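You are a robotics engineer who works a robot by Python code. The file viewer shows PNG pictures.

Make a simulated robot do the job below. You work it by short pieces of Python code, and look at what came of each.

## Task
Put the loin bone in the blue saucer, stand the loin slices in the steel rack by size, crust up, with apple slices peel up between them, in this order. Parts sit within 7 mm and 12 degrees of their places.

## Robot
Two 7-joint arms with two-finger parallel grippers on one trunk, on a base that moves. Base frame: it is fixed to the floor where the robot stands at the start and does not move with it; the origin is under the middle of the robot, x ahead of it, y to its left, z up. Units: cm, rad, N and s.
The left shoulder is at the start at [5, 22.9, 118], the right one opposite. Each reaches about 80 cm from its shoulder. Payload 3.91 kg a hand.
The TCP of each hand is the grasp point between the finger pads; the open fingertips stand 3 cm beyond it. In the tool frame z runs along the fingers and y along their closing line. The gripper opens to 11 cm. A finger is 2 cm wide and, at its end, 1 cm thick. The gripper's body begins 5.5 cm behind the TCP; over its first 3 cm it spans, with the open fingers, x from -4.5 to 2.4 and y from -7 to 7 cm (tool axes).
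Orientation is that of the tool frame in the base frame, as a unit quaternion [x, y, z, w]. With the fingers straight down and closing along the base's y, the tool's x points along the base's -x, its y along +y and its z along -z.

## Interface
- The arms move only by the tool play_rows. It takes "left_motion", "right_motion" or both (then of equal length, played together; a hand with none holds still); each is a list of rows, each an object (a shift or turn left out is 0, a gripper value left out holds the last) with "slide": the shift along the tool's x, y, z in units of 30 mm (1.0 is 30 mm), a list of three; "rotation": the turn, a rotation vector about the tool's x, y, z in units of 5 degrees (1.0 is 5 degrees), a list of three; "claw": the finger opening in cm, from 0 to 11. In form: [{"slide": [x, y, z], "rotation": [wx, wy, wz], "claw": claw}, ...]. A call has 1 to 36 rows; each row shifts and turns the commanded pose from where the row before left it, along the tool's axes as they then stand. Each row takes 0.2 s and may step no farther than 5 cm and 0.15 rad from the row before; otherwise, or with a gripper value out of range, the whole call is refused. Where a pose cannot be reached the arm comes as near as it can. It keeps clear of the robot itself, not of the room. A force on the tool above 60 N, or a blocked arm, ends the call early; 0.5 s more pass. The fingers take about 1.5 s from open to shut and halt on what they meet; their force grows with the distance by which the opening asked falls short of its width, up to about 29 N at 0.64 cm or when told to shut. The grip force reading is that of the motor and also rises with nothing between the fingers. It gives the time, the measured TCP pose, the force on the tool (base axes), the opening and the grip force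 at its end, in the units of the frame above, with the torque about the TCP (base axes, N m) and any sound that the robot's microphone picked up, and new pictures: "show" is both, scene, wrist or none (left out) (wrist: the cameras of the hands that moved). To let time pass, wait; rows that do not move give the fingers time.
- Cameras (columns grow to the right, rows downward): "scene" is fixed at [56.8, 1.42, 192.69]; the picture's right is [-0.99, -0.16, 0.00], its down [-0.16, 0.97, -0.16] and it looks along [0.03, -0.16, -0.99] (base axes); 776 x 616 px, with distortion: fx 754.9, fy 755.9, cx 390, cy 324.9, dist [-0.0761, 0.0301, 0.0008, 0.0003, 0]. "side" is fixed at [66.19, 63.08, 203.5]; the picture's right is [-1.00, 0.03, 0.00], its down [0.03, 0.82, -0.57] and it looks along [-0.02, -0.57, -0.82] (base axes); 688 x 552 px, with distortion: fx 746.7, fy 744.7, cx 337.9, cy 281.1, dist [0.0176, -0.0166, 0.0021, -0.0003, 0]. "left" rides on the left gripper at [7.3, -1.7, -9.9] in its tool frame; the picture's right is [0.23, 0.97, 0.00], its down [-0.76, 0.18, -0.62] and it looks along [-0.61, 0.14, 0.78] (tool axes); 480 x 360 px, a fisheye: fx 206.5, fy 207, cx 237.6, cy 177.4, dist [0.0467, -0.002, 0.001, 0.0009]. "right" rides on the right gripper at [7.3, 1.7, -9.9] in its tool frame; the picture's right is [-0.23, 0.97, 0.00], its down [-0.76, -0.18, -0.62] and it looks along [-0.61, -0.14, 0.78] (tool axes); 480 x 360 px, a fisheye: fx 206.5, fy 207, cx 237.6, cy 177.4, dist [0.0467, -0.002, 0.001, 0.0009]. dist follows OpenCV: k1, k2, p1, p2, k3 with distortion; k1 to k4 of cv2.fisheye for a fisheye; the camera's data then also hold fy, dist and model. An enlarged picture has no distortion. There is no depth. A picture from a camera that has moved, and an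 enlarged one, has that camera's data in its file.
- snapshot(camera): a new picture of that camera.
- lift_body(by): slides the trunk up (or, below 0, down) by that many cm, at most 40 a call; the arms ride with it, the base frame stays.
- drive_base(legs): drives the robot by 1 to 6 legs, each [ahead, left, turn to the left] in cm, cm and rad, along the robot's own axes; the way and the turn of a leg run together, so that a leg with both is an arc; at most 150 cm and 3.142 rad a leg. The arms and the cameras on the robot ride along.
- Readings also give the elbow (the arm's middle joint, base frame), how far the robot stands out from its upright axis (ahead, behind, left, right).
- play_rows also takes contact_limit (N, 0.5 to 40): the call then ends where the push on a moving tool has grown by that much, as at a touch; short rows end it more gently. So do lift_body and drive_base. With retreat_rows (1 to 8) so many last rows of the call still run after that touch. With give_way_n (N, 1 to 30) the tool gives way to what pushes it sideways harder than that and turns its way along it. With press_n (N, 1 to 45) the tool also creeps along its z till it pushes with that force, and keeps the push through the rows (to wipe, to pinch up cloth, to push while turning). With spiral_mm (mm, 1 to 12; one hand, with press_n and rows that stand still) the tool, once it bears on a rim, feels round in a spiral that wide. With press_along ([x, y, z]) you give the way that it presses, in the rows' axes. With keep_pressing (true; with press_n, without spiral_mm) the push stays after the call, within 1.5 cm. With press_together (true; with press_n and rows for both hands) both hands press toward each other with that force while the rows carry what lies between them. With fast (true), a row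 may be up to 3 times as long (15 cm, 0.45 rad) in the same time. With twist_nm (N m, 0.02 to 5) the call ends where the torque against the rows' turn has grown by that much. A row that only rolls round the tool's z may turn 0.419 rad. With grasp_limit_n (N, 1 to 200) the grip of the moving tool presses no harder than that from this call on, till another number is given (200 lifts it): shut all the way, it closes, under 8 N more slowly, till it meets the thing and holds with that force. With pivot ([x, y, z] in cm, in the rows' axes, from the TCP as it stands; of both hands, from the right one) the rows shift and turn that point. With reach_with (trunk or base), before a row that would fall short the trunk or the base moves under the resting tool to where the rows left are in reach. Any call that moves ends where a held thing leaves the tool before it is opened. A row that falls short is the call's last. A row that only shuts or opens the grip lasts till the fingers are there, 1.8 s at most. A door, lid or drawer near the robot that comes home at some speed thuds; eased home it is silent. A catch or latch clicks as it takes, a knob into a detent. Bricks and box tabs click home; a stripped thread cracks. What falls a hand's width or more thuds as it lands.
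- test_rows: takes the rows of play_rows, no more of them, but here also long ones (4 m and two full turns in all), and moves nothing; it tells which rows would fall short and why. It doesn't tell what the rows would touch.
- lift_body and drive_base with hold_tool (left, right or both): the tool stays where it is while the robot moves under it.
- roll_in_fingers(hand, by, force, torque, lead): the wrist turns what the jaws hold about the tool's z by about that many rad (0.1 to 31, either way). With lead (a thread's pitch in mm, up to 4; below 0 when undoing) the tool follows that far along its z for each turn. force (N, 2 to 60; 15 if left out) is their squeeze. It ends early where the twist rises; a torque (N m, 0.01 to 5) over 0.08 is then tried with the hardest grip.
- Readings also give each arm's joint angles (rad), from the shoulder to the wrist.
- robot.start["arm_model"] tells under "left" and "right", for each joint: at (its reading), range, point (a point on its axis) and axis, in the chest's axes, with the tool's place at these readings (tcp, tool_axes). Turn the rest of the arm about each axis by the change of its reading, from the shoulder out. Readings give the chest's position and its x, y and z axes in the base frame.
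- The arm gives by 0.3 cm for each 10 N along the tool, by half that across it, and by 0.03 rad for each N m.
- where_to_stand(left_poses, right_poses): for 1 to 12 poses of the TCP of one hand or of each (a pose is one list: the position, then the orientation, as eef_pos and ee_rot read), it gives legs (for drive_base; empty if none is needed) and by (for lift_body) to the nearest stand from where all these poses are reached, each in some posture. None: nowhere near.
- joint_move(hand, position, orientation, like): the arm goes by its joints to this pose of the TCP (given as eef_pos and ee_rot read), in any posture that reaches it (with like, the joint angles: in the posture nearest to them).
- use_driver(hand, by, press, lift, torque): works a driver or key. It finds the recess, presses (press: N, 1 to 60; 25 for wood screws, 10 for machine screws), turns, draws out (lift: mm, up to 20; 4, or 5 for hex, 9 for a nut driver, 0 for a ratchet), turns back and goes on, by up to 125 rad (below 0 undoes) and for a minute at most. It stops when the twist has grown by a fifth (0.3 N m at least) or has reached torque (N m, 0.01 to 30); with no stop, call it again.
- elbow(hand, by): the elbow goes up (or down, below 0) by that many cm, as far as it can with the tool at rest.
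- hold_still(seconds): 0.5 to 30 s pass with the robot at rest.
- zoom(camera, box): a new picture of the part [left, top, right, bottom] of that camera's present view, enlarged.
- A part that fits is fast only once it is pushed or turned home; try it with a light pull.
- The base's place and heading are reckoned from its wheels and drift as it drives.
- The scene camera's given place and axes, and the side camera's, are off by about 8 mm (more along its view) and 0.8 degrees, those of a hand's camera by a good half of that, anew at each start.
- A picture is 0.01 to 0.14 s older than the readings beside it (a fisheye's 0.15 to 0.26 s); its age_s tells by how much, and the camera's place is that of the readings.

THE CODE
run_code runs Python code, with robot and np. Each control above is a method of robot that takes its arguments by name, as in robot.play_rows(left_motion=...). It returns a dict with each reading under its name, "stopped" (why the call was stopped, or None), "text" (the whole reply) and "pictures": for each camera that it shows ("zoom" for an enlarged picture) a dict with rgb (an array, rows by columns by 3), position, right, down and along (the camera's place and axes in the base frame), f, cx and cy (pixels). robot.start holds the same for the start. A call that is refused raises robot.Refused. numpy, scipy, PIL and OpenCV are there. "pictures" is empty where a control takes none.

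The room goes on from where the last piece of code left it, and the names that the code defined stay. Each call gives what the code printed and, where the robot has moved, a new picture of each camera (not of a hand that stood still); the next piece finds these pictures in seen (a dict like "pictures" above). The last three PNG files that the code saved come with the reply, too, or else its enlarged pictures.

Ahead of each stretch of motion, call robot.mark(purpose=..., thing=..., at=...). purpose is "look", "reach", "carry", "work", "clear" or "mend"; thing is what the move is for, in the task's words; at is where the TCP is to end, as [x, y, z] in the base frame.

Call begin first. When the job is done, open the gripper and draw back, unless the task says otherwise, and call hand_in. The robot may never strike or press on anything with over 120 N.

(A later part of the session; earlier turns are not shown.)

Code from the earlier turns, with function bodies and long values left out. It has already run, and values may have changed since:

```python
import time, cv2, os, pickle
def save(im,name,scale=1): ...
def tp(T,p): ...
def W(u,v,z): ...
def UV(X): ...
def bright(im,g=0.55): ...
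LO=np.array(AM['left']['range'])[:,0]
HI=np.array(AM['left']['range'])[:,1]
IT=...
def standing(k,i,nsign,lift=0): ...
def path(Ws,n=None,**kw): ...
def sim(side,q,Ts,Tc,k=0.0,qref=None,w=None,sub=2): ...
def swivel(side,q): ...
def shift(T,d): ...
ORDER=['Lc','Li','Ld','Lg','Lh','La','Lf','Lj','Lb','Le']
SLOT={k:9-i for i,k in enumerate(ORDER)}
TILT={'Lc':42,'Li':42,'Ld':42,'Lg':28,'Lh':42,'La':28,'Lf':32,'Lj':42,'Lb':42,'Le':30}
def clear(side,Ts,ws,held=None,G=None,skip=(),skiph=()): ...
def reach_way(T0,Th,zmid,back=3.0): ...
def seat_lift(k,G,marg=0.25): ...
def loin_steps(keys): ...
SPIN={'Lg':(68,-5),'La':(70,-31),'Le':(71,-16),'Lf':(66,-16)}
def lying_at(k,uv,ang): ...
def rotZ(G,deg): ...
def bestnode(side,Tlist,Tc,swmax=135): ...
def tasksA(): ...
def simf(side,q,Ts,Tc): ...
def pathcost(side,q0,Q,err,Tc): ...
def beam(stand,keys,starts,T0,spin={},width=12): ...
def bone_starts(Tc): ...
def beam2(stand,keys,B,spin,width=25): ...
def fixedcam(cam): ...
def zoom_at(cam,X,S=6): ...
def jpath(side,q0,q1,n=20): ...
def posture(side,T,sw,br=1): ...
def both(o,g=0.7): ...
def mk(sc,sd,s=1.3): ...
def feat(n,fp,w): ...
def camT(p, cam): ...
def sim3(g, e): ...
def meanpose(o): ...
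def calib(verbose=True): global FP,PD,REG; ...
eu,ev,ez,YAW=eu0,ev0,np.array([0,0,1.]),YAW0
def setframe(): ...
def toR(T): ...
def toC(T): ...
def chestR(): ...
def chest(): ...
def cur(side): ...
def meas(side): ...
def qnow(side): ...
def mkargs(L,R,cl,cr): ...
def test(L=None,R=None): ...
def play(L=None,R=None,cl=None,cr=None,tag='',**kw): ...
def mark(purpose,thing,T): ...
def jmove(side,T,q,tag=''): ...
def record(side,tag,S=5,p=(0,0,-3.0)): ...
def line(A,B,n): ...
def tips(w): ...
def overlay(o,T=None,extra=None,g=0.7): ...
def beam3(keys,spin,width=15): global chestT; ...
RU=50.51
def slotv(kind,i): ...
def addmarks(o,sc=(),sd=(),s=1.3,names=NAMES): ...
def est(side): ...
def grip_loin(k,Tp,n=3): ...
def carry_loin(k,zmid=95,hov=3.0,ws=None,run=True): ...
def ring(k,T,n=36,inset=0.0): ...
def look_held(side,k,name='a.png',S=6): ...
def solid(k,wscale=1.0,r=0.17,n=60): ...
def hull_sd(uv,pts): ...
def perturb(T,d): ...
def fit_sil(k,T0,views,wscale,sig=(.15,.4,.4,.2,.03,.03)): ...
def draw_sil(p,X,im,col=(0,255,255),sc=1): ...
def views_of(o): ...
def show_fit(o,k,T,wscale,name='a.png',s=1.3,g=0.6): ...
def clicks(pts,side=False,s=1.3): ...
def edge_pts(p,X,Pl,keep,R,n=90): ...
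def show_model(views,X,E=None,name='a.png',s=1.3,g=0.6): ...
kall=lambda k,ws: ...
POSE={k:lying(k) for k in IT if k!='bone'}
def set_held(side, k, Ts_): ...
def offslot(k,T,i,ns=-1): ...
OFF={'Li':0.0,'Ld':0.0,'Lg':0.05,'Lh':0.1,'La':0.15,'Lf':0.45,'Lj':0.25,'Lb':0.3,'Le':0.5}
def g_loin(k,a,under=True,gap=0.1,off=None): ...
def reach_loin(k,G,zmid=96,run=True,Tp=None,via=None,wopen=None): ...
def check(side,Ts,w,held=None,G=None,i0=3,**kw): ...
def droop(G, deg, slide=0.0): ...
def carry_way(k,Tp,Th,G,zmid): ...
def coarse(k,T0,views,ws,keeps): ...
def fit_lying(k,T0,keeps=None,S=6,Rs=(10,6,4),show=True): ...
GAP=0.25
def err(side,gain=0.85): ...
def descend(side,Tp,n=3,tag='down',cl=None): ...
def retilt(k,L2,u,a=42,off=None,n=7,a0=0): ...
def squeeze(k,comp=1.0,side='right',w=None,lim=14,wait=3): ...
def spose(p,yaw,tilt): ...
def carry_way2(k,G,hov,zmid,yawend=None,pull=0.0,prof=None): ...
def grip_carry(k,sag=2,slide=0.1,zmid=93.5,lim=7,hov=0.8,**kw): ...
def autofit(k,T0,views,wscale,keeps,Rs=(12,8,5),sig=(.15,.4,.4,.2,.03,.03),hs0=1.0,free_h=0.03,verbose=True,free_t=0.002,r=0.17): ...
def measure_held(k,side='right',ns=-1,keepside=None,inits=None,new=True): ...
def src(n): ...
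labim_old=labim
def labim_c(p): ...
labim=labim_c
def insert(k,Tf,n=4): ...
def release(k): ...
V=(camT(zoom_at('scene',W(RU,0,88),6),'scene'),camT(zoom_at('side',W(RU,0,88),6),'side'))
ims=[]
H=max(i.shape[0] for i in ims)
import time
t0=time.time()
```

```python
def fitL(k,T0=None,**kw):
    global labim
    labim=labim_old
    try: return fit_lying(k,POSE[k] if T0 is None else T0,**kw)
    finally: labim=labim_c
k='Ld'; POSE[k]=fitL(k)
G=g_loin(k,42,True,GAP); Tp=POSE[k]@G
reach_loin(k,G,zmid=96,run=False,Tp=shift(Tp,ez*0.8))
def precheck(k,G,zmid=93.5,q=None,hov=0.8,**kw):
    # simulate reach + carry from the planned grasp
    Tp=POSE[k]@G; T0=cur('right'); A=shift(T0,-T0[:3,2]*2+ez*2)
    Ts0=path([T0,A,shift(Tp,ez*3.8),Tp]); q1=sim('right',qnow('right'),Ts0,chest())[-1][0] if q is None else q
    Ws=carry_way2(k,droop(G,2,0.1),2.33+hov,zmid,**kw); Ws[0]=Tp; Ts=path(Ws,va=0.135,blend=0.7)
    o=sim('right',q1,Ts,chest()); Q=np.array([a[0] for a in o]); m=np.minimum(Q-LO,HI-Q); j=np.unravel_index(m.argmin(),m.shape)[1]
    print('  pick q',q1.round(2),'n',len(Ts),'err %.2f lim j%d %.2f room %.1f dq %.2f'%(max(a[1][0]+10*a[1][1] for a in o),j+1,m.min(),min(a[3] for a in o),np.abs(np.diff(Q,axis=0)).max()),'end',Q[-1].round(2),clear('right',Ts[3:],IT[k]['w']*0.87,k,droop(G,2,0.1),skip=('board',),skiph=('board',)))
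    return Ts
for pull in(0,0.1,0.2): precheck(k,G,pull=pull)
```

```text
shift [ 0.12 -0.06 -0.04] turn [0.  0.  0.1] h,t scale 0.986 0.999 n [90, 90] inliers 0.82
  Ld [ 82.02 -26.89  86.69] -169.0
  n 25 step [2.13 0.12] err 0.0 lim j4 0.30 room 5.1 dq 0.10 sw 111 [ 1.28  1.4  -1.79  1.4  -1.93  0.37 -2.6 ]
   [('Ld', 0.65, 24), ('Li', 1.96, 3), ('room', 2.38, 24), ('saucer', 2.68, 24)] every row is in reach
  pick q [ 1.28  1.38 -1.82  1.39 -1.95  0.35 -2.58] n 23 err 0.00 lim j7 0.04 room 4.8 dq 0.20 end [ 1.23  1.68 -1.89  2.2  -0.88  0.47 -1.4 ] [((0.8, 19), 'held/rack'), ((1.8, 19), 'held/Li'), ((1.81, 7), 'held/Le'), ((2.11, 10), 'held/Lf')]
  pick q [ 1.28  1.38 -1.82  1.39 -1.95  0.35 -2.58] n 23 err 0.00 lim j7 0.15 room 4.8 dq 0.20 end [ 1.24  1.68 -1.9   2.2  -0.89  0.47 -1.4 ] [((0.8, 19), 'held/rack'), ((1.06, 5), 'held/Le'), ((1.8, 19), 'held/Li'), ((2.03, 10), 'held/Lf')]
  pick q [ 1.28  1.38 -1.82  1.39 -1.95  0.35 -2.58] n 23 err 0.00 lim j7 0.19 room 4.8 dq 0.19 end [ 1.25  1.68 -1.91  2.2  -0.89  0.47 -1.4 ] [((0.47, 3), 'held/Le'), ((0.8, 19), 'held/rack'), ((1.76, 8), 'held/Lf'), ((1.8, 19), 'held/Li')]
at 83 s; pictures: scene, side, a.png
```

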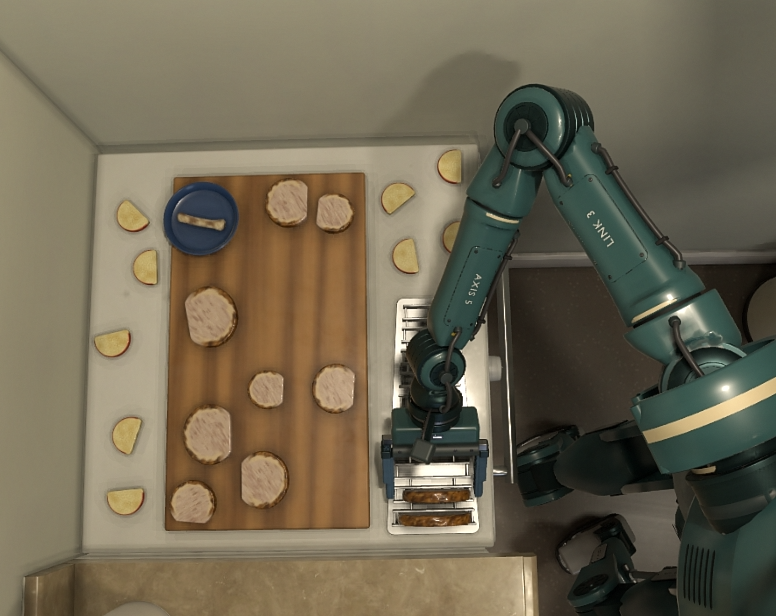

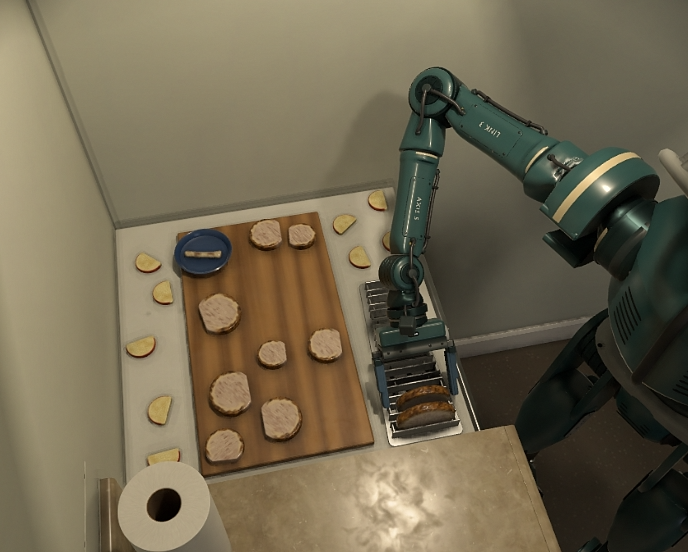

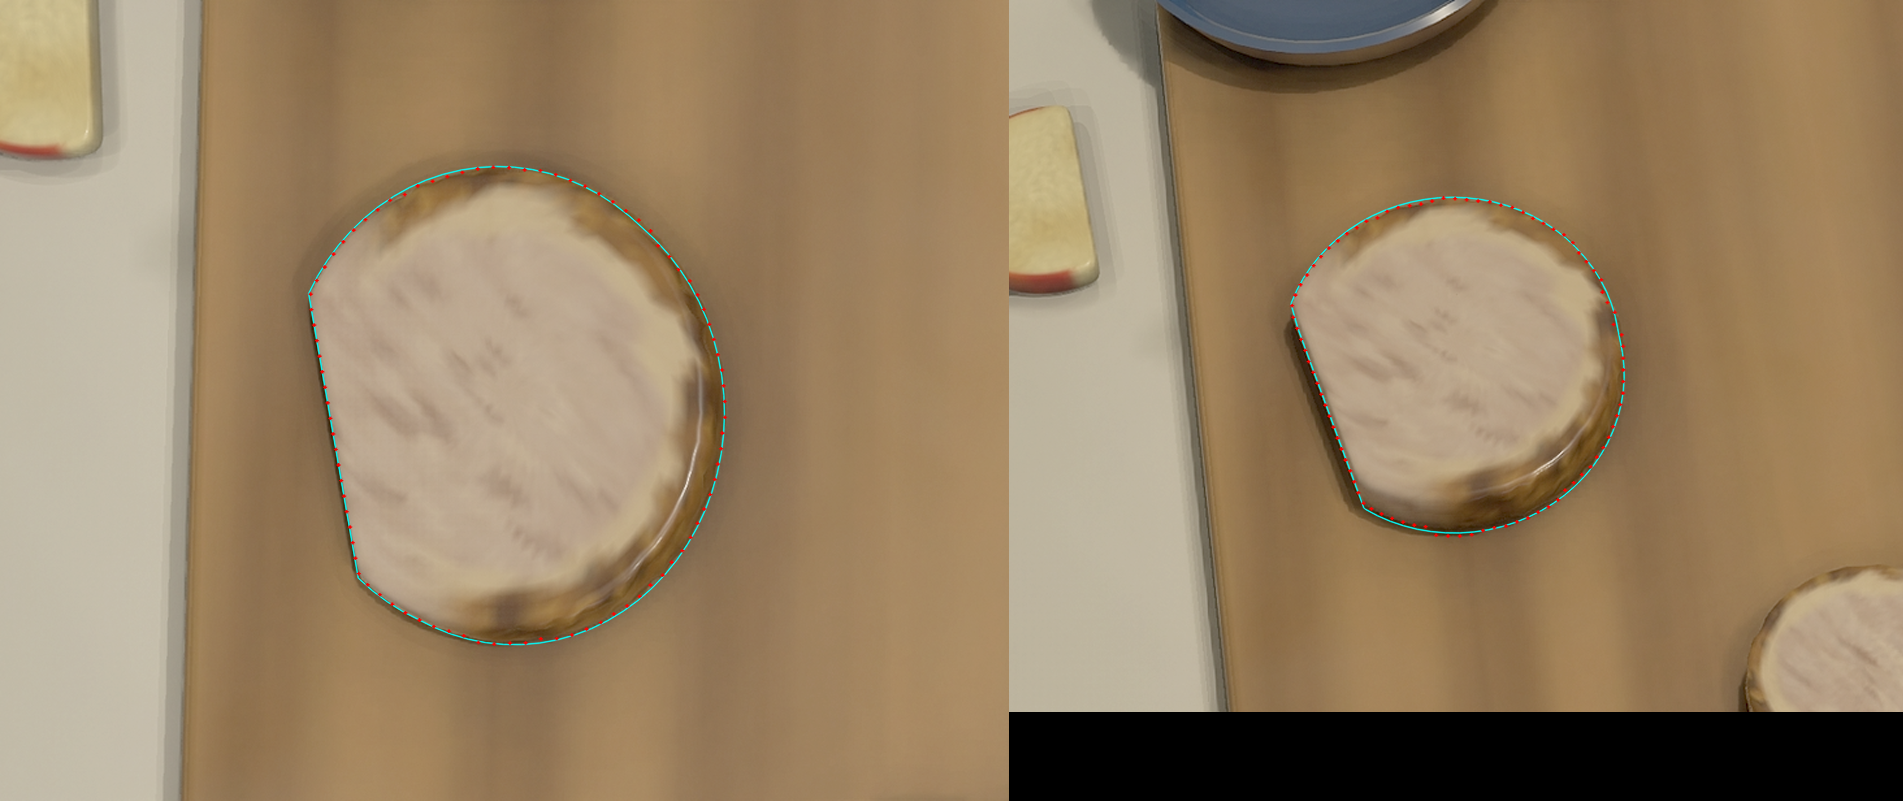

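```python
ok=reach_loin(k,G,zmid=96,Tp=shift(Tp,ez*0.8))
o=record('right','Ld hover',6,p=(0,0,1.0))
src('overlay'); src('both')
both(o)
```

```text
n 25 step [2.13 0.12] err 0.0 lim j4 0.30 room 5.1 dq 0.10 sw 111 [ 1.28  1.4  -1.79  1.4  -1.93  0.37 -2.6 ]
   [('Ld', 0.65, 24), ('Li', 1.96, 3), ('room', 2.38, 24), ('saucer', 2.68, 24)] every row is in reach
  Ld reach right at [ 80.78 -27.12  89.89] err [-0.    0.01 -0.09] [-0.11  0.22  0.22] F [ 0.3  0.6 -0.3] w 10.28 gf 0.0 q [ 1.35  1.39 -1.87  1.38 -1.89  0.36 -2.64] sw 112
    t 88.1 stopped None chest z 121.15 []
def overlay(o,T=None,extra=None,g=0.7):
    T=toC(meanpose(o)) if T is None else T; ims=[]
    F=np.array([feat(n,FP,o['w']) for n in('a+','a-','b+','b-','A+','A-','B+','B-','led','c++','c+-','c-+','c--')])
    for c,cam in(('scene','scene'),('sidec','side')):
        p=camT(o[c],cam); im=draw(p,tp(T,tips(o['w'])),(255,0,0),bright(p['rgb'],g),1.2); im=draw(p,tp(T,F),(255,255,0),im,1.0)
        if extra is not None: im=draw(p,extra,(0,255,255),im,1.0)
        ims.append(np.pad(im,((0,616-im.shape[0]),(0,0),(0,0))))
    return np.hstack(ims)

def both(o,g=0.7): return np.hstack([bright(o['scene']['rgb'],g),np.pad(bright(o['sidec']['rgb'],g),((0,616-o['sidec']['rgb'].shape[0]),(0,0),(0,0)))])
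at 88 s; pictures: scene, right, side, 233_zoom.png, 234_zoom.png
```

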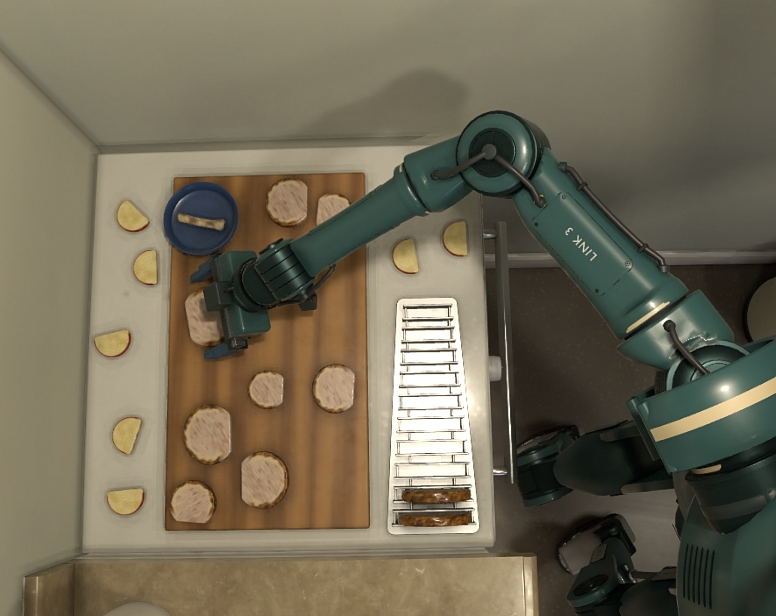

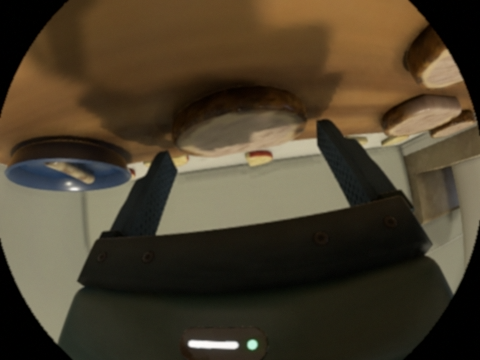

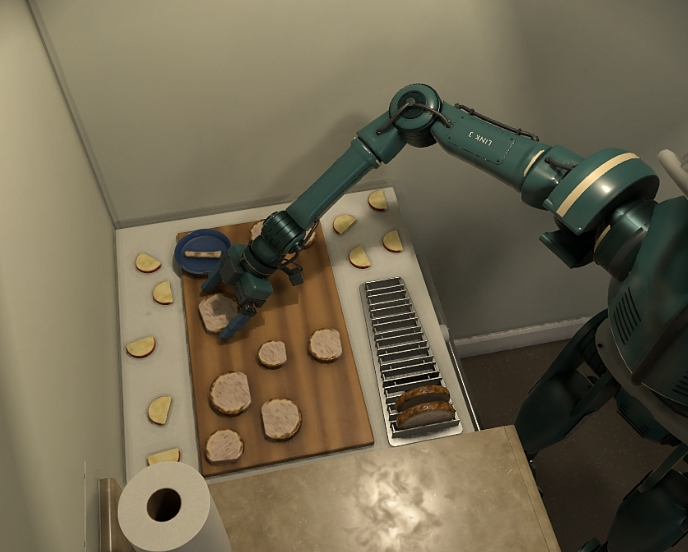

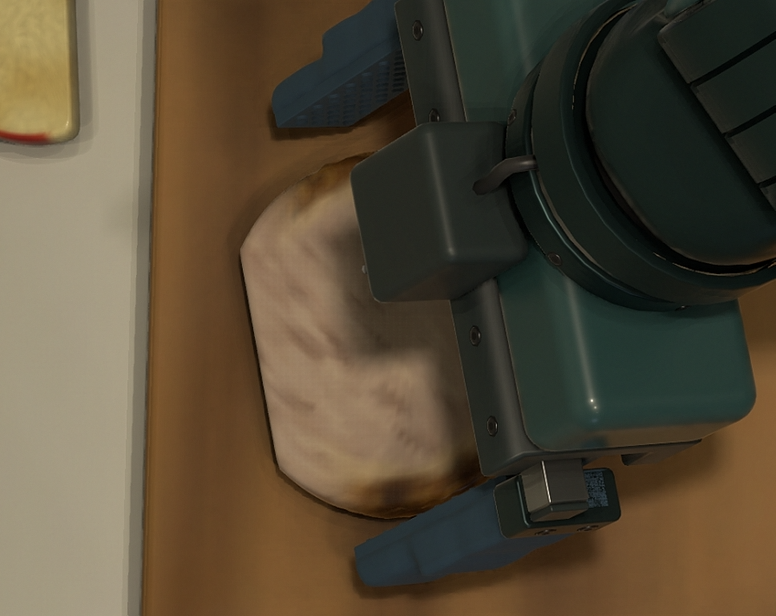

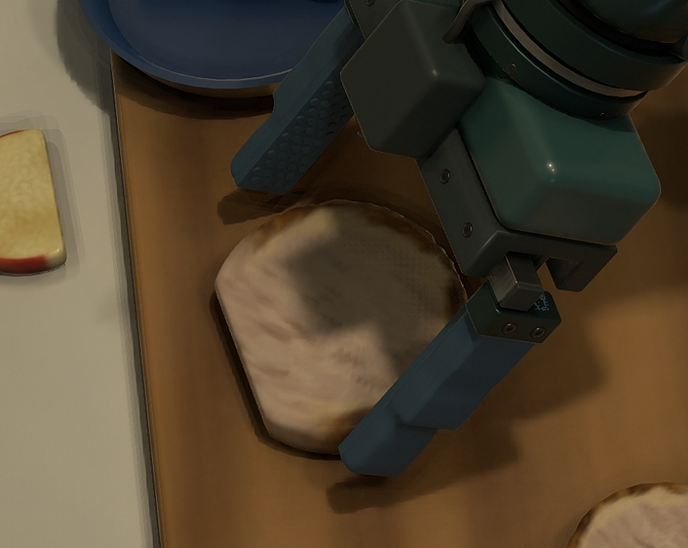

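```python
save(cv2.resize(overlay(o,extra=tp(POSE[k],solid(k)[::6])),None,fx=1.3,fy=1.3,interpolation=cv2.INTER_CUBIC),'a.png')
```

```text
at 88 s; pictures: a.png
```

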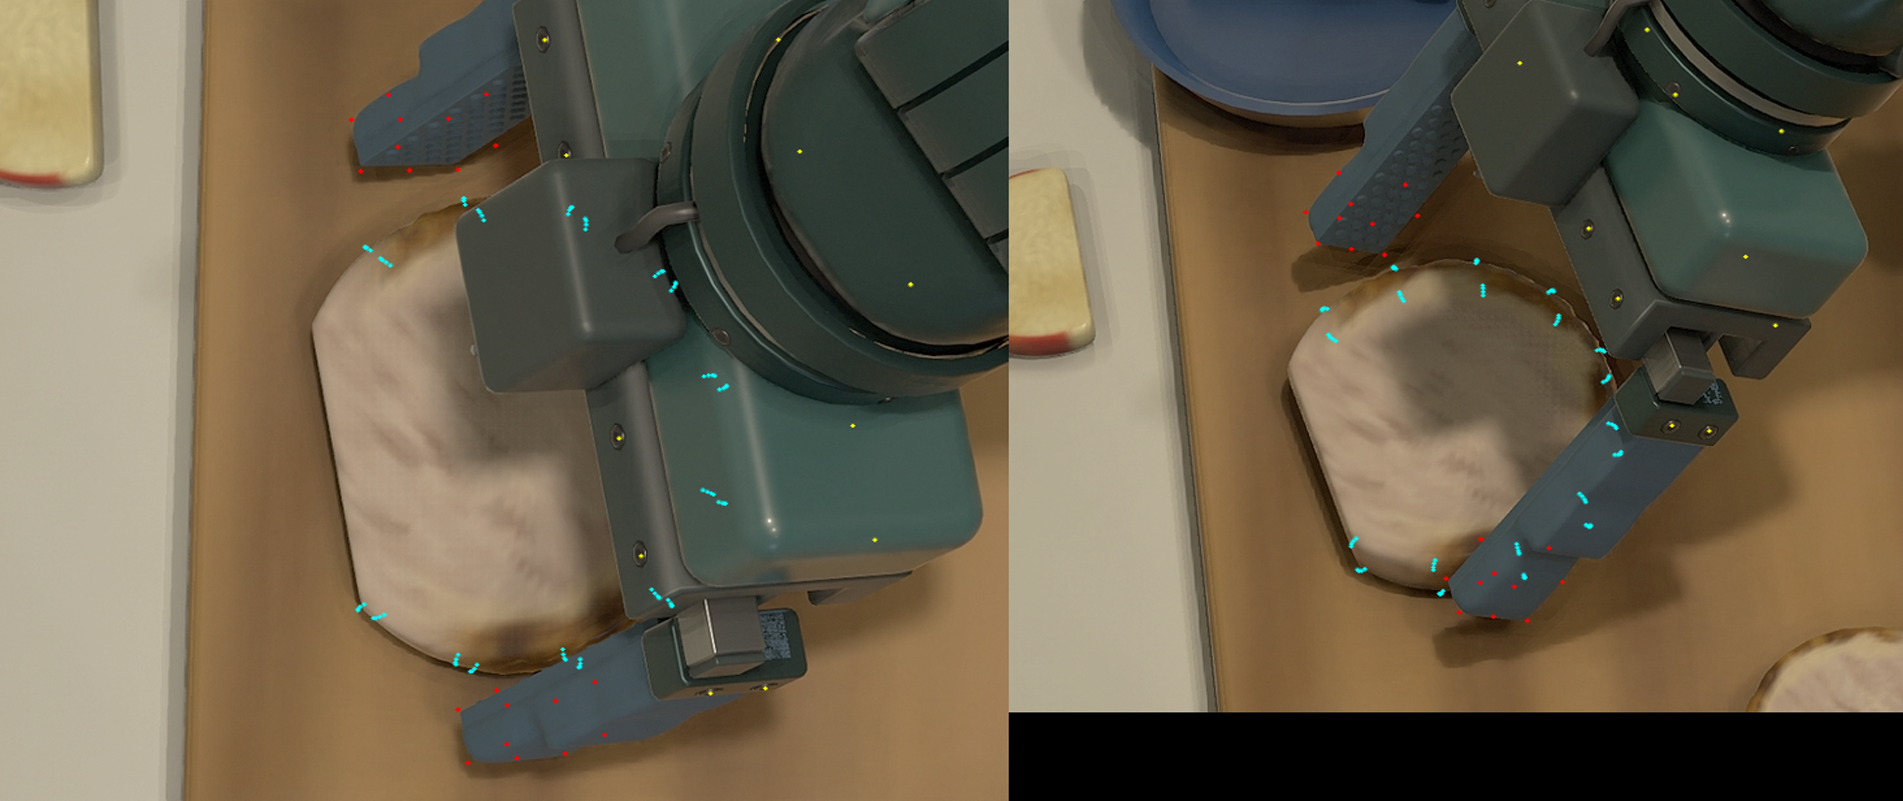

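```python
r=descend('right',Tp)
if not r['stopped']:
    prof=[(0,0,8,POSE[k][2,3]+1.2,0,0.8),(0.13,0.05,36,POSE[k][2,3]+2.2+IT[k]['d']*0.62,0,1),(0.4,0.35,64,93,0.6,1),(0.78,0.78,84,93.5,1.4,1),(1,1,90,standing(k,SLOT[k],-1,3.13)[2,3]+0.7,0.25,1)]
    ok=grip_carry(k,prof=prof); print(ok)
    if ok: Tf=measure_held(k)
```

```text
down right at [ 80.8  -27.07  89.12] err [ 0.02  0.07 -0.13] [0.   0.22 0.18] F [0.3 0.1 0.8] w 10.28 gf 0.0 q [ 1.34  1.37 -1.88  1.37 -1.9   0.34 -2.62] sw 113
    t 89.0 stopped None chest z 121.14 []
   centre in tool [0.7  0.   2.64] lowest 86.22
  n 23 step [3.04 0.13] err 0.0 lim j7 0.12 room 4.7 dq 0.19 sw 111 [ 1.31  1.69 -1.96  2.2  -0.89  0.48 -1.39]
   [('held/rack', 0.8, 22), ('held/Le', 1.8, 9), ('held/Li', 1.8, 22), ('Li', 2.09, 22)] every row is in reach
  Ld grip right at [ 80.81 -27.12  89.15] err [ 0.03  0.02 -0.11] [-0.12  0.25  0.13] F [-1.1 -0.   0.2] w 8.58 gf 4.2 q [ 1.34  1.37 -1.88  1.37 -1.9   0.34 -2.62] sw 113
    t 90.8 stopped None chest z 121.15 []
  wait right at [ 80.81 -27.12  89.23] err [ 0.02  0.02 -0.02] [-0.05  0.12  0.3 ] F [-0.7 -1.1 -0.3] w 8.03 gf 4.9 q [ 1.34  1.37 -1.87  1.37 -1.9   0.34 -2.62] sw 113
    t 91.8 stopped None chest z 121.14 []
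  Ld carry right at [50.56 -6.99 92.46] err [ 0.05 -0.   -0.15] [ 0.08  0.05 -0.01] F [-0.3  0.5 -1.4] w 7.53 gf 5.4 q [ 1.25  1.69 -1.89  2.2  -0.88  0.48 -1.4 ] sw 112
    t 96.6 stopped None chest z 120.77 []
True
  inliers 125 of 133 hs 1.014
  centre off [ 0.02 -0.12  2.98] tilt [ 1.  -0.4  0.1] bottom off u,v [ 0.04 -0.06] above dividers 0.65
at 97 s; pictures: scene, right, side, a.png
```

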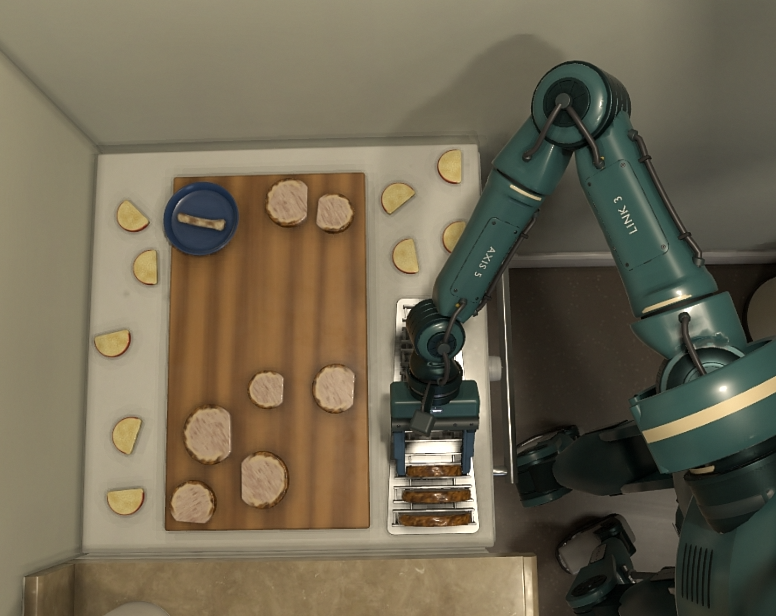

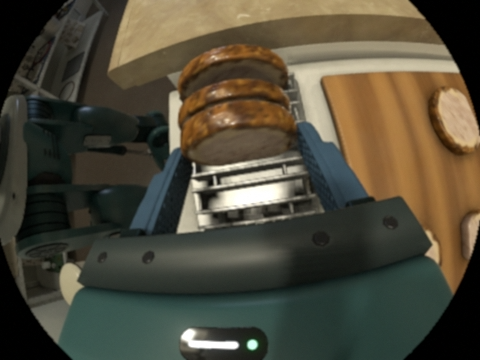

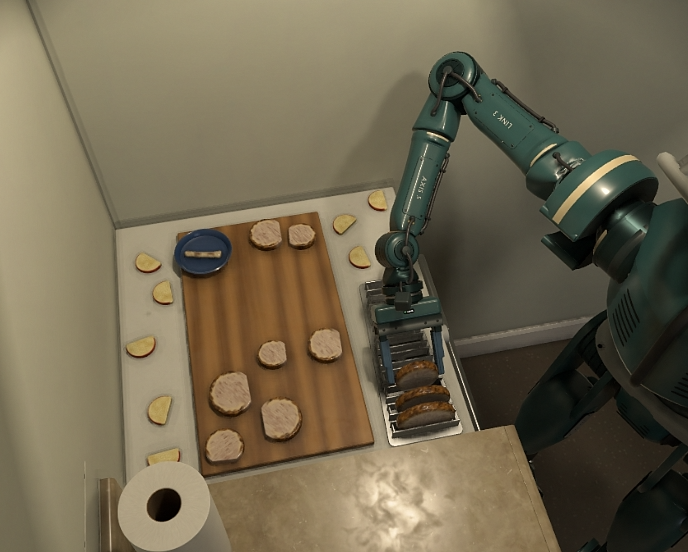

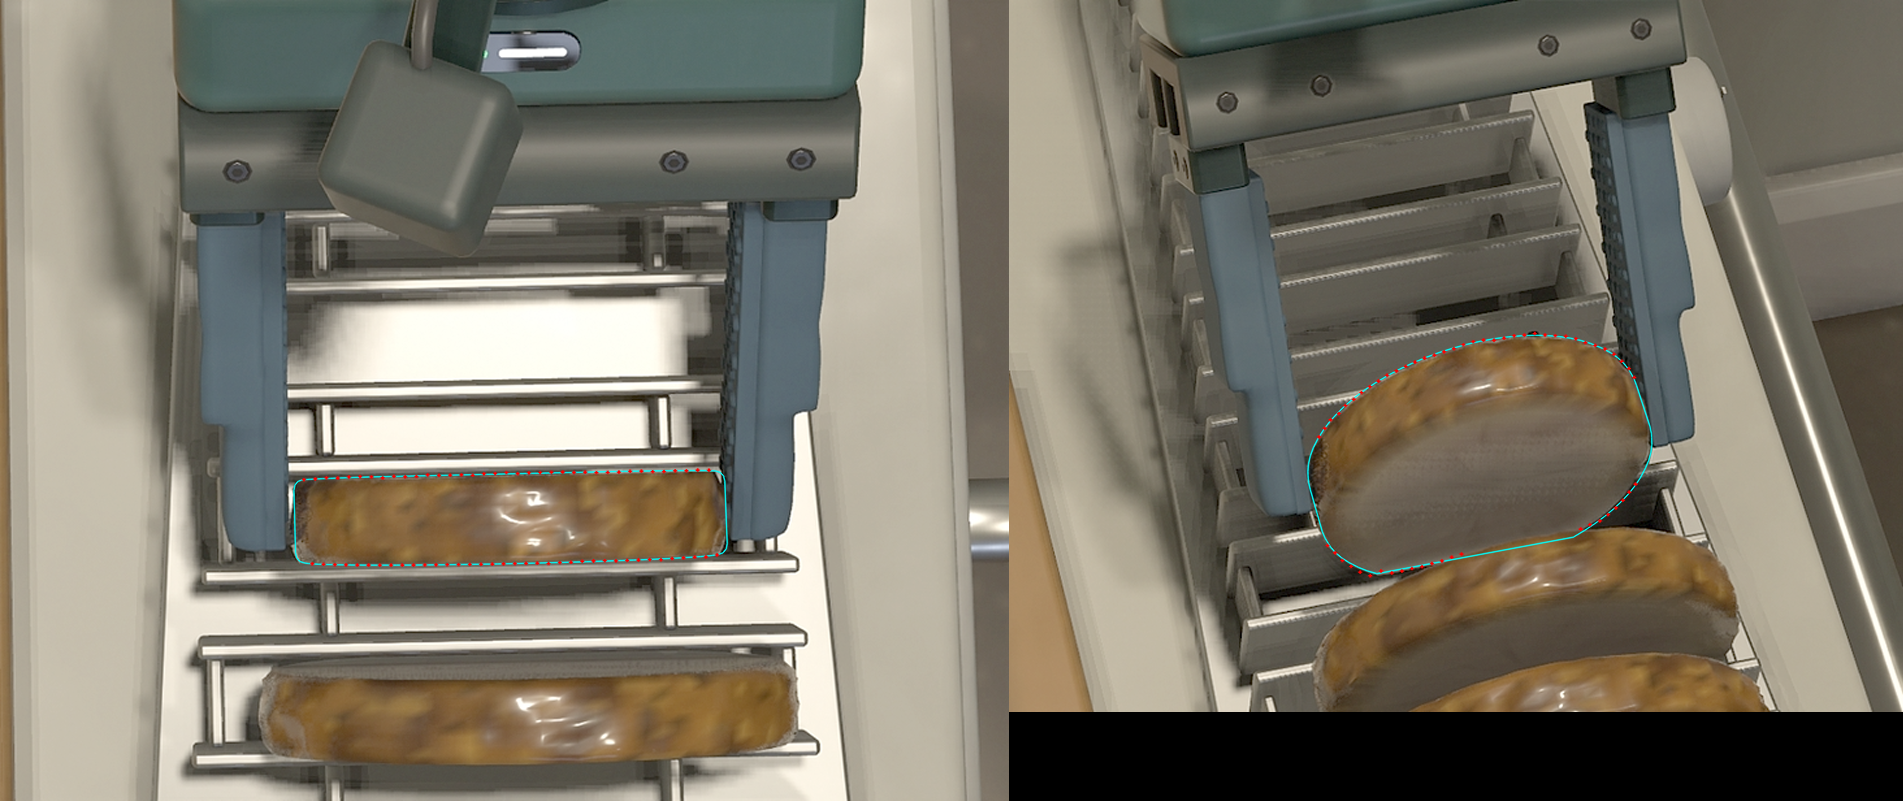

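```python
def look_rack(ks,v=None,S=6,name='a.png'):
    c=W(RU,np.mean([UV(POSE[k][:3,3])[1] for k in ks]) if v is None else v,88)
    V=(camT(zoom_at('scene',c,S),'scene'),camT(zoom_at('side',c,S),'side')); ims=[]
    for p in V:
        im=cv2.resize(bright(p['rgb'],0.55),None,fx=1.3,fy=1.3,interpolation=cv2.INTER_CUBIC)
        for k in ks: draw_sil(p,tp(POSE[k],solid(k)),im,sc=1.3)
        ims.append(im)
    H=max(i.shape[0] for i in ims); save(np.hstack([np.pad(i,((0,H-i.shape[0]),(0,0),(0,0))) for i in ims]),name); return V
r=insert(k,Tf)
if r and not r['stopped']:
    release(k); look_rack(['Ld','Li'])
```

```text
seat lift 0.68 rack clearance 0.25
  Ld insert right at [50.46 -6.84 90.27] err [-0.04 -0.   -0.08] [0.03 0.19 0.09] F [-0.8 -0.6  0.1] w 7.53 gf 5.1 q [ 1.22  1.64 -1.92  2.16 -0.87  0.44 -1.43] sw 114
    t 98.0 stopped None chest z 120.78 []
  Ld open right at [50.47 -6.84 90.27] err [-0.03 -0.   -0.07] [0.03 0.1  0.09] F [-0.1 -0.2  0. ] w 10.26 gf 0.1 q [ 1.22  1.64 -1.92  2.16 -0.87  0.43 -1.44] sw 114
    t 98.7 stopped None chest z 120.78 []
at 99 s; pictures: scene, right, side, a.png
```

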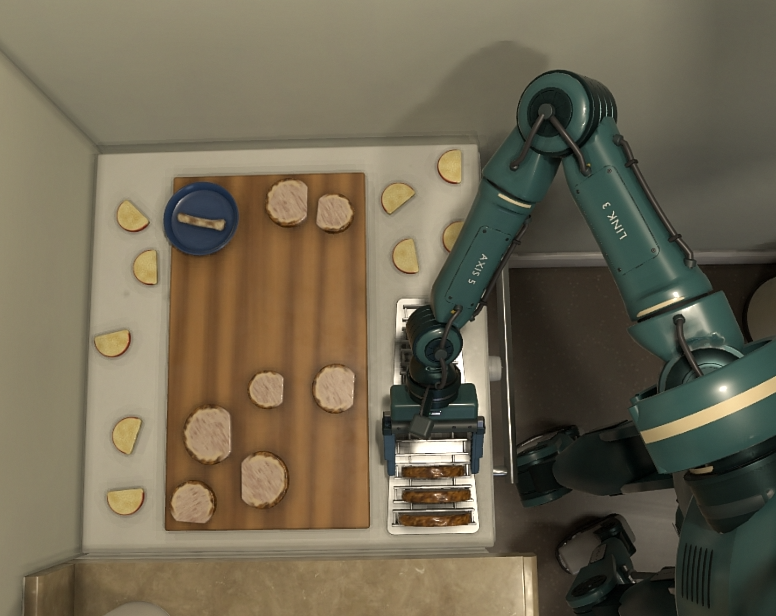

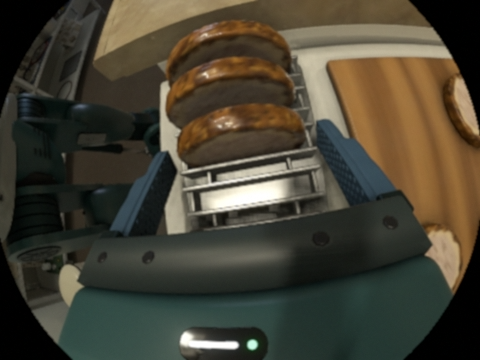

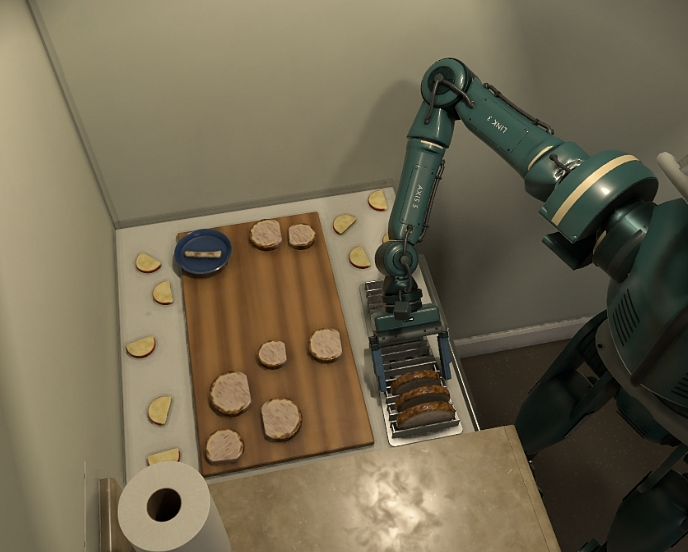

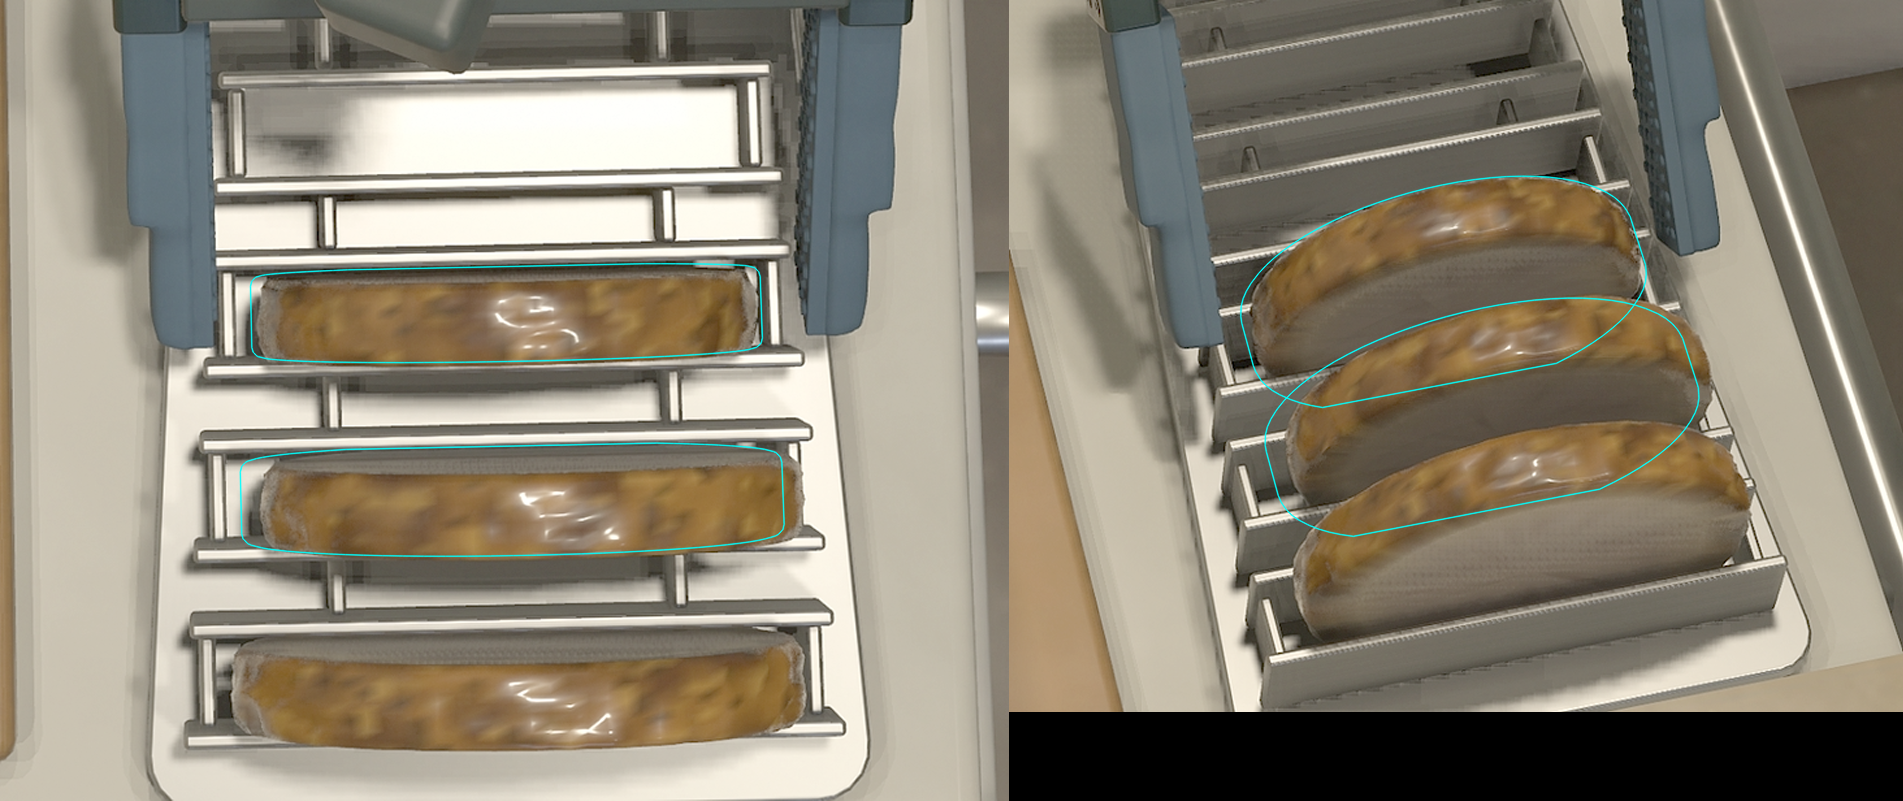

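```python
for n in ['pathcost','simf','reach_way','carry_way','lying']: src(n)
def spin_opts(k,spots,angs,us=(True,False),a=42,q=None,T=None):
    Tc=chest(); q=qnow('right') if q is None else q; T=cur('right') if T is None else T; out=[]
    for sp in spots:
        for u0 in us:
            for ang in angs:
                G0=g_loin(k,0,u0,GAP); L2=lying_at(k,sp,ang); G=g_loin(k,a,u0,GAP); Tp=POSE[k]@G0
                extra=[shift(Tp,ez*2.0),shift(L2@G0,ez*2.0),L2@G0,L2@G]
                Tq=standing(k,SLOT[k],-1,3.4)@G; Te=standing(k,SLOT[k],-1,seat_lift(k,G))@G
                Ts=path(reach_way(T,shift(Tp,ez*3),99)+[Tp],vl=5,va=0.2)+path([Tp]+extra,vl=5,va=0.2)+path(carry_way(k,extra[-1],Tq,G,95)+[Te],vl=5,va=0.2)
                Q,e=simf('right',q,Ts,Tc); c,m,cl,st_=pathcost('right',q,Q,e,Tc)
                out.append((round(c,1),sp,u0,ang,len(Ts),'m %.2f c %.1f st %.2f err %.3f sw %.0f'%(m,cl,st_,e,swivel('right',Q[-1])),Q[-1].round(2),clear('right',[L2@G0,L2@G],IT[k]['w']+1.3,k,G0,skip=('board',),skiph=('board',))[:1]))
    out.sort(key=lambda a:a[0]); return out
for o_ in spin_opts('Lg',[(81.7,-10),(80,-24),(74,-27),(65,-6)],(90,120,150,180,-150,-120))[:14]: print(*o_)
```

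```text
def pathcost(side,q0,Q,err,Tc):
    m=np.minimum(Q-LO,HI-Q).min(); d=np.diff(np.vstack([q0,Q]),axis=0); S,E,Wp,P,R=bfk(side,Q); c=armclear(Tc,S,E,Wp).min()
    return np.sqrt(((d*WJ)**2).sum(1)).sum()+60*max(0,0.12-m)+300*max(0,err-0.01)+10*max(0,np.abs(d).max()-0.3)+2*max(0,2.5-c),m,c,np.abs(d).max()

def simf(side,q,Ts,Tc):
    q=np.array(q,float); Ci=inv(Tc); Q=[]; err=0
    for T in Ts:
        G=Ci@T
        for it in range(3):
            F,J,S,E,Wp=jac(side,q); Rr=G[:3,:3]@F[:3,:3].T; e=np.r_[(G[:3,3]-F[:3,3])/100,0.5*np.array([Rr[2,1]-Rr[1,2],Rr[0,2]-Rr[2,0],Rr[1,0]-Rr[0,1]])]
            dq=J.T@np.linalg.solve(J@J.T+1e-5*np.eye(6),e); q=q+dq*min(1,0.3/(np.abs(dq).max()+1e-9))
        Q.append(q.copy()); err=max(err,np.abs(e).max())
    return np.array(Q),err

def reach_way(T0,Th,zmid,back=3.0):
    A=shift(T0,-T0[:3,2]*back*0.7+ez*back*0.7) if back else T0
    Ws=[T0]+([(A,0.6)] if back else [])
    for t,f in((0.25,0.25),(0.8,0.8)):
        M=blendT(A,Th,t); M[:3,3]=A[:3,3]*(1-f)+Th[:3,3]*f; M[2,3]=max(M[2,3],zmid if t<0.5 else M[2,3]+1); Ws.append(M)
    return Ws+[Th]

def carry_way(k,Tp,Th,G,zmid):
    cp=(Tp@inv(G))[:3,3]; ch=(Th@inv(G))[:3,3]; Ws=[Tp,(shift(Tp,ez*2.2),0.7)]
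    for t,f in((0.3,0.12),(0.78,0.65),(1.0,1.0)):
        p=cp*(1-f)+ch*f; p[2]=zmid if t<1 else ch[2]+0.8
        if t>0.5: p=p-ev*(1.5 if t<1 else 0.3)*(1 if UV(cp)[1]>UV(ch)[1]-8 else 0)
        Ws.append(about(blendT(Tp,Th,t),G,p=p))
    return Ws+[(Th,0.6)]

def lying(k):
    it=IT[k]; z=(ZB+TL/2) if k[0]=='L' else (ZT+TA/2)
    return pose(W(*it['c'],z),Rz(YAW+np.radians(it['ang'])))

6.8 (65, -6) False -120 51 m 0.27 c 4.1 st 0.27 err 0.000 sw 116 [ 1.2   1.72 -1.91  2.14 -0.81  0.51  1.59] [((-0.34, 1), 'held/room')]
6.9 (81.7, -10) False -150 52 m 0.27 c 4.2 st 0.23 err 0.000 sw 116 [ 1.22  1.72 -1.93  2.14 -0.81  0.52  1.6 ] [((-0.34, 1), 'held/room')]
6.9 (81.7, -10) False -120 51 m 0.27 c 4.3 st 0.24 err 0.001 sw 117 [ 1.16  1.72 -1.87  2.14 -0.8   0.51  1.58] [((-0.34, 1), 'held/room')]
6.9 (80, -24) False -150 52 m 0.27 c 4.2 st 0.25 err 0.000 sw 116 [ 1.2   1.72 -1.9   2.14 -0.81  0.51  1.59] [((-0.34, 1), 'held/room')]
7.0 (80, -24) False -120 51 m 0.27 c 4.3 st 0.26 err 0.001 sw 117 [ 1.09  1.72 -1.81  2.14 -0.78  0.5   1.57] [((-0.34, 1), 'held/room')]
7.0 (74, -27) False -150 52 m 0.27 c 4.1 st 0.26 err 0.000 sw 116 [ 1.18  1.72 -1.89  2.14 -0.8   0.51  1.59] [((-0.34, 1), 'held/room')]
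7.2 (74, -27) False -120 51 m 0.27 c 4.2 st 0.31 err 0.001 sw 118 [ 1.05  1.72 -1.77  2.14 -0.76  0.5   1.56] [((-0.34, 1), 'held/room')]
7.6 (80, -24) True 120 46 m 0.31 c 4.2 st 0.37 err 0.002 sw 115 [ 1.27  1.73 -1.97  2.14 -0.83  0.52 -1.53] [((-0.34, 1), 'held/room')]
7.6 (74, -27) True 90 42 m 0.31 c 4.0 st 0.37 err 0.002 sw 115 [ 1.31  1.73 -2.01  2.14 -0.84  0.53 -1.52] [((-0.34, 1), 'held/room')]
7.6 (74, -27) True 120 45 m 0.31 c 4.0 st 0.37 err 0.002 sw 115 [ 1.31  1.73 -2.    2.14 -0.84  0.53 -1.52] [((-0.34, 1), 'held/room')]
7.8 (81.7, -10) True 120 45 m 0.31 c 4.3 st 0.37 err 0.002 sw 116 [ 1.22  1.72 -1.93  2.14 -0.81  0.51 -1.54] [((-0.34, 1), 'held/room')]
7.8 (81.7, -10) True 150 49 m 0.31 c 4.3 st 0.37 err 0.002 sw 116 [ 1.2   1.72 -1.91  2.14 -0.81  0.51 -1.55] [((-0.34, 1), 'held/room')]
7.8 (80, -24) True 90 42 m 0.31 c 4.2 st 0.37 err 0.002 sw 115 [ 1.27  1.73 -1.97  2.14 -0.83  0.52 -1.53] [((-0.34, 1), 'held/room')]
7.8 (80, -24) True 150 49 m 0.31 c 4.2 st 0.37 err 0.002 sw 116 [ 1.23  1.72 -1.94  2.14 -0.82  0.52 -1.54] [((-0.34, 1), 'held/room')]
at 99 s; pictures: none, as the robot has not moved
```

```python
k='Lg'; POSE[k]=fitL(k)
SPIN['Lg']=(77,-25)
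def beam4(keys,SP,width=12):
    Tc=chest(); B=[(0,qnow('right'),cur('right'),[])]
    for k in keys:
        NB=[]
        for c0,q,T,h in B:
            opts=[]
            for sp in SP.get(k,[]):
                for u0 in(True,False):
                    for ang in(100,130,170,-130):
                        G0=g_loin(k,0,u0,GAP); L2=lying_at(k,sp,ang); G=g_loin(k,42 if u0 else 45,u0,GAP)
                        opts.append((('spin',sp,u0,ang),G,POSE[k]@G0,[shift(POSE[k]@G0,ez*2.5),shift(L2@G0,ez*2.5),L2@G0,L2@G]))
            if k not in('Lg','La'):
                for u,a in(((True,42),(False,45)) if TILT[k]>35 else ((True,TILT[k]),)): G=g_loin(k,a,u,GAP); opts.append(((u,a),G,POSE[k]@G,[]))
            for o,G,Tp,extra in opts:
                Tq=standing(k,SLOT[k],-1,3.4)@G; Te=standing(k,SLOT[k],-1,seat_lift(k,G))@G; Tl=extra[-1] if extra else Tp
                Ts=path(reach_way(T,shift(Tp,ez*3),99)+[Tp],vl=5,va=0.2)+(path([Tp]+extra,vl=5,va=0.2) if extra else [])+path(carry_way(k,Tl,Tq,G,95)+[Te],vl=5,va=0.2)
                Q,err=simf('right',q,Ts,Tc); c,m,cl,st_=pathcost('right',q,Q,err,Tc); c+=3*bool(extra)+0.08*len(Ts)
                NB.append((c0+c,Q[-1],Te,h+[(k,o,round(c,1),len(Ts),'m %.2f c %.1f st %.2f err %.3f sw %.0f'%(m,cl,st_,err,swivel('right',Q[-1])),Q[-1].round(2))]))
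        NB.sort(key=lambda a:a[0]); B=NB[:width]
    return B
B=beam4(['Lg','Lh'],{'Lg':[(77,-25)]},30)
for b in B[:10]:
    print(round(b[0],1))
    for h in b[3]: print('   ',*h)
```

```text
shift [ 0.03 -0.04 -0.02] turn [ 0.   0.  -0.1] h,t scale 0.99 1.0 n [90, 90] inliers 0.76
  Lg [ 81.71 -10.08  86.71] 1.8
20.7
    Lg ('spin', (77, -25), True, 100) 14.0 43 m 0.31 c 4.1 st 0.37 err 0.002 sw 115 [ 1.29  1.73 -1.99  2.14 -0.83  0.52 -1.53]
    Lh (True, 42) 6.7 31 m 0.20 c 3.8 st 0.20 err 0.000 sw 118 [ 1.2   1.79 -1.92  2.09 -0.71  0.6  -1.69]
21.1
    Lg ('spin', (77, -25), True, 130) 14.4 47 m 0.31 c 4.1 st 0.37 err 0.002 sw 115 [ 1.28  1.73 -1.98  2.14 -0.83  0.52 -1.53]
    Lh (True, 42) 6.7 31 m 0.20 c 3.8 st 0.20 err 0.000 sw 118 [ 1.19  1.79 -1.91  2.09 -0.71  0.59 -1.69]
22.0
    Lg ('spin', (77, -25), True, 170) 15.2 52 m 0.29 c 4.2 st 0.37 err 0.002 sw 116 [ 1.2   1.72 -1.91  2.14 -0.81  0.51 -1.55]
    Lh (True, 42) 6.8 31 m 0.19 c 4.0 st 0.20 err 0.000 sw 120 [ 1.11  1.78 -1.84  2.09 -0.67  0.58 -1.72]
23.2
    Lg ('spin', (77, -25), False, -130) 14.7 52 m 0.27 c 4.3 st 0.33 err 0.002 sw 116 [ 1.05  1.72 -1.74  2.16 -0.92  0.5   1.73]
    Lh (False, 45) 8.5 31 m 0.09 c 4.2 st 0.20 err 0.000 sw 120 [ 0.96  1.78 -1.68  2.12 -0.76  0.55  1.52]
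31.9
    Lg ('spin', (77, -25), True, 100) 14.0 43 m 0.31 c 4.1 st 0.37 err 0.002 sw 115 [ 1.29  1.73 -1.99  2.14 -0.83  0.52 -1.53]
    Lh (False, 45) 17.9 28 m 0.10 c 3.7 st 0.71 err 0.027 sw 119 [ 1.03  1.78 -1.74  2.12 -0.78  0.56  1.54]
32.7
    Lg ('spin', (77, -25), True, 130) 14.4 47 m 0.31 c 4.1 st 0.37 err 0.002 sw 115 [ 1.28  1.73 -1.98  2.14 -0.83  0.52 -1.53]
    Lh (False, 45) 18.3 28 m 0.10 c 3.7 st 0.71 err 0.028 sw 120 [ 1.01  1.78 -1.73  2.12 -0.78  0.56  1.54]
36.4
    Lg ('spin', (77, -25), True, 170) 15.2 52 m 0.29 c 4.2 st 0.37 err 0.002 sw 116 [ 1.2   1.72 -1.91  2.14 -0.81  0.51 -1.55]
    Lh (False, 45) 21.2 28 m 0.09 c 3.8 st 0.75 err 0.035 sw 121 [ 0.92  1.78 -1.65  2.12 -0.74  0.55  1.51]
151.8
    Lg ('spin', (77, -25), False, -130) 14.7 52 m 0.27 c 4.3 st 0.33 err 0.002 sw 116 [ 1.05  1.72 -1.74  2.16 -0.92  0.5   1.73]
    Lh (True, 42) 137.0 28 m -1.96 c 4.0 st 0.63 err 0.015 sw 124 [ 0.77  1.77 -1.55  2.09 -0.54  0.54  4.45]
216.8
    Lg ('spin', (77, -25), False, 100) 109.6 44 m -1.49 c 4.1 st 0.22 err 0.000 sw 112 [ 1.41  1.74 -2.06  2.16 -1.01  0.55 -4.49]
    Lh (True, 42) 107.2 28 m -1.48 c 3.6 st 0.56 err 0.015 sw 118 [ 1.2   1.79 -1.92  2.09 -0.71  0.6  -1.69]
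222.3
    Lg ('spin', (77, -25), False, 100) 109.6 44 m -1.49 c 4.1 st 0.22 err 0.000 sw 112 [ 1.41  1.74 -2.06  2.16 -1.01  0.55 -4.49]
    Lh (False, 45) 112.7 31 m -1.65 c 3.6 st 0.21 err 0.000 sw 114 [ 1.34  1.81 -2.01  2.12 -0.9   0.62 -4.65]
at 99 s; pictures: a.png
```

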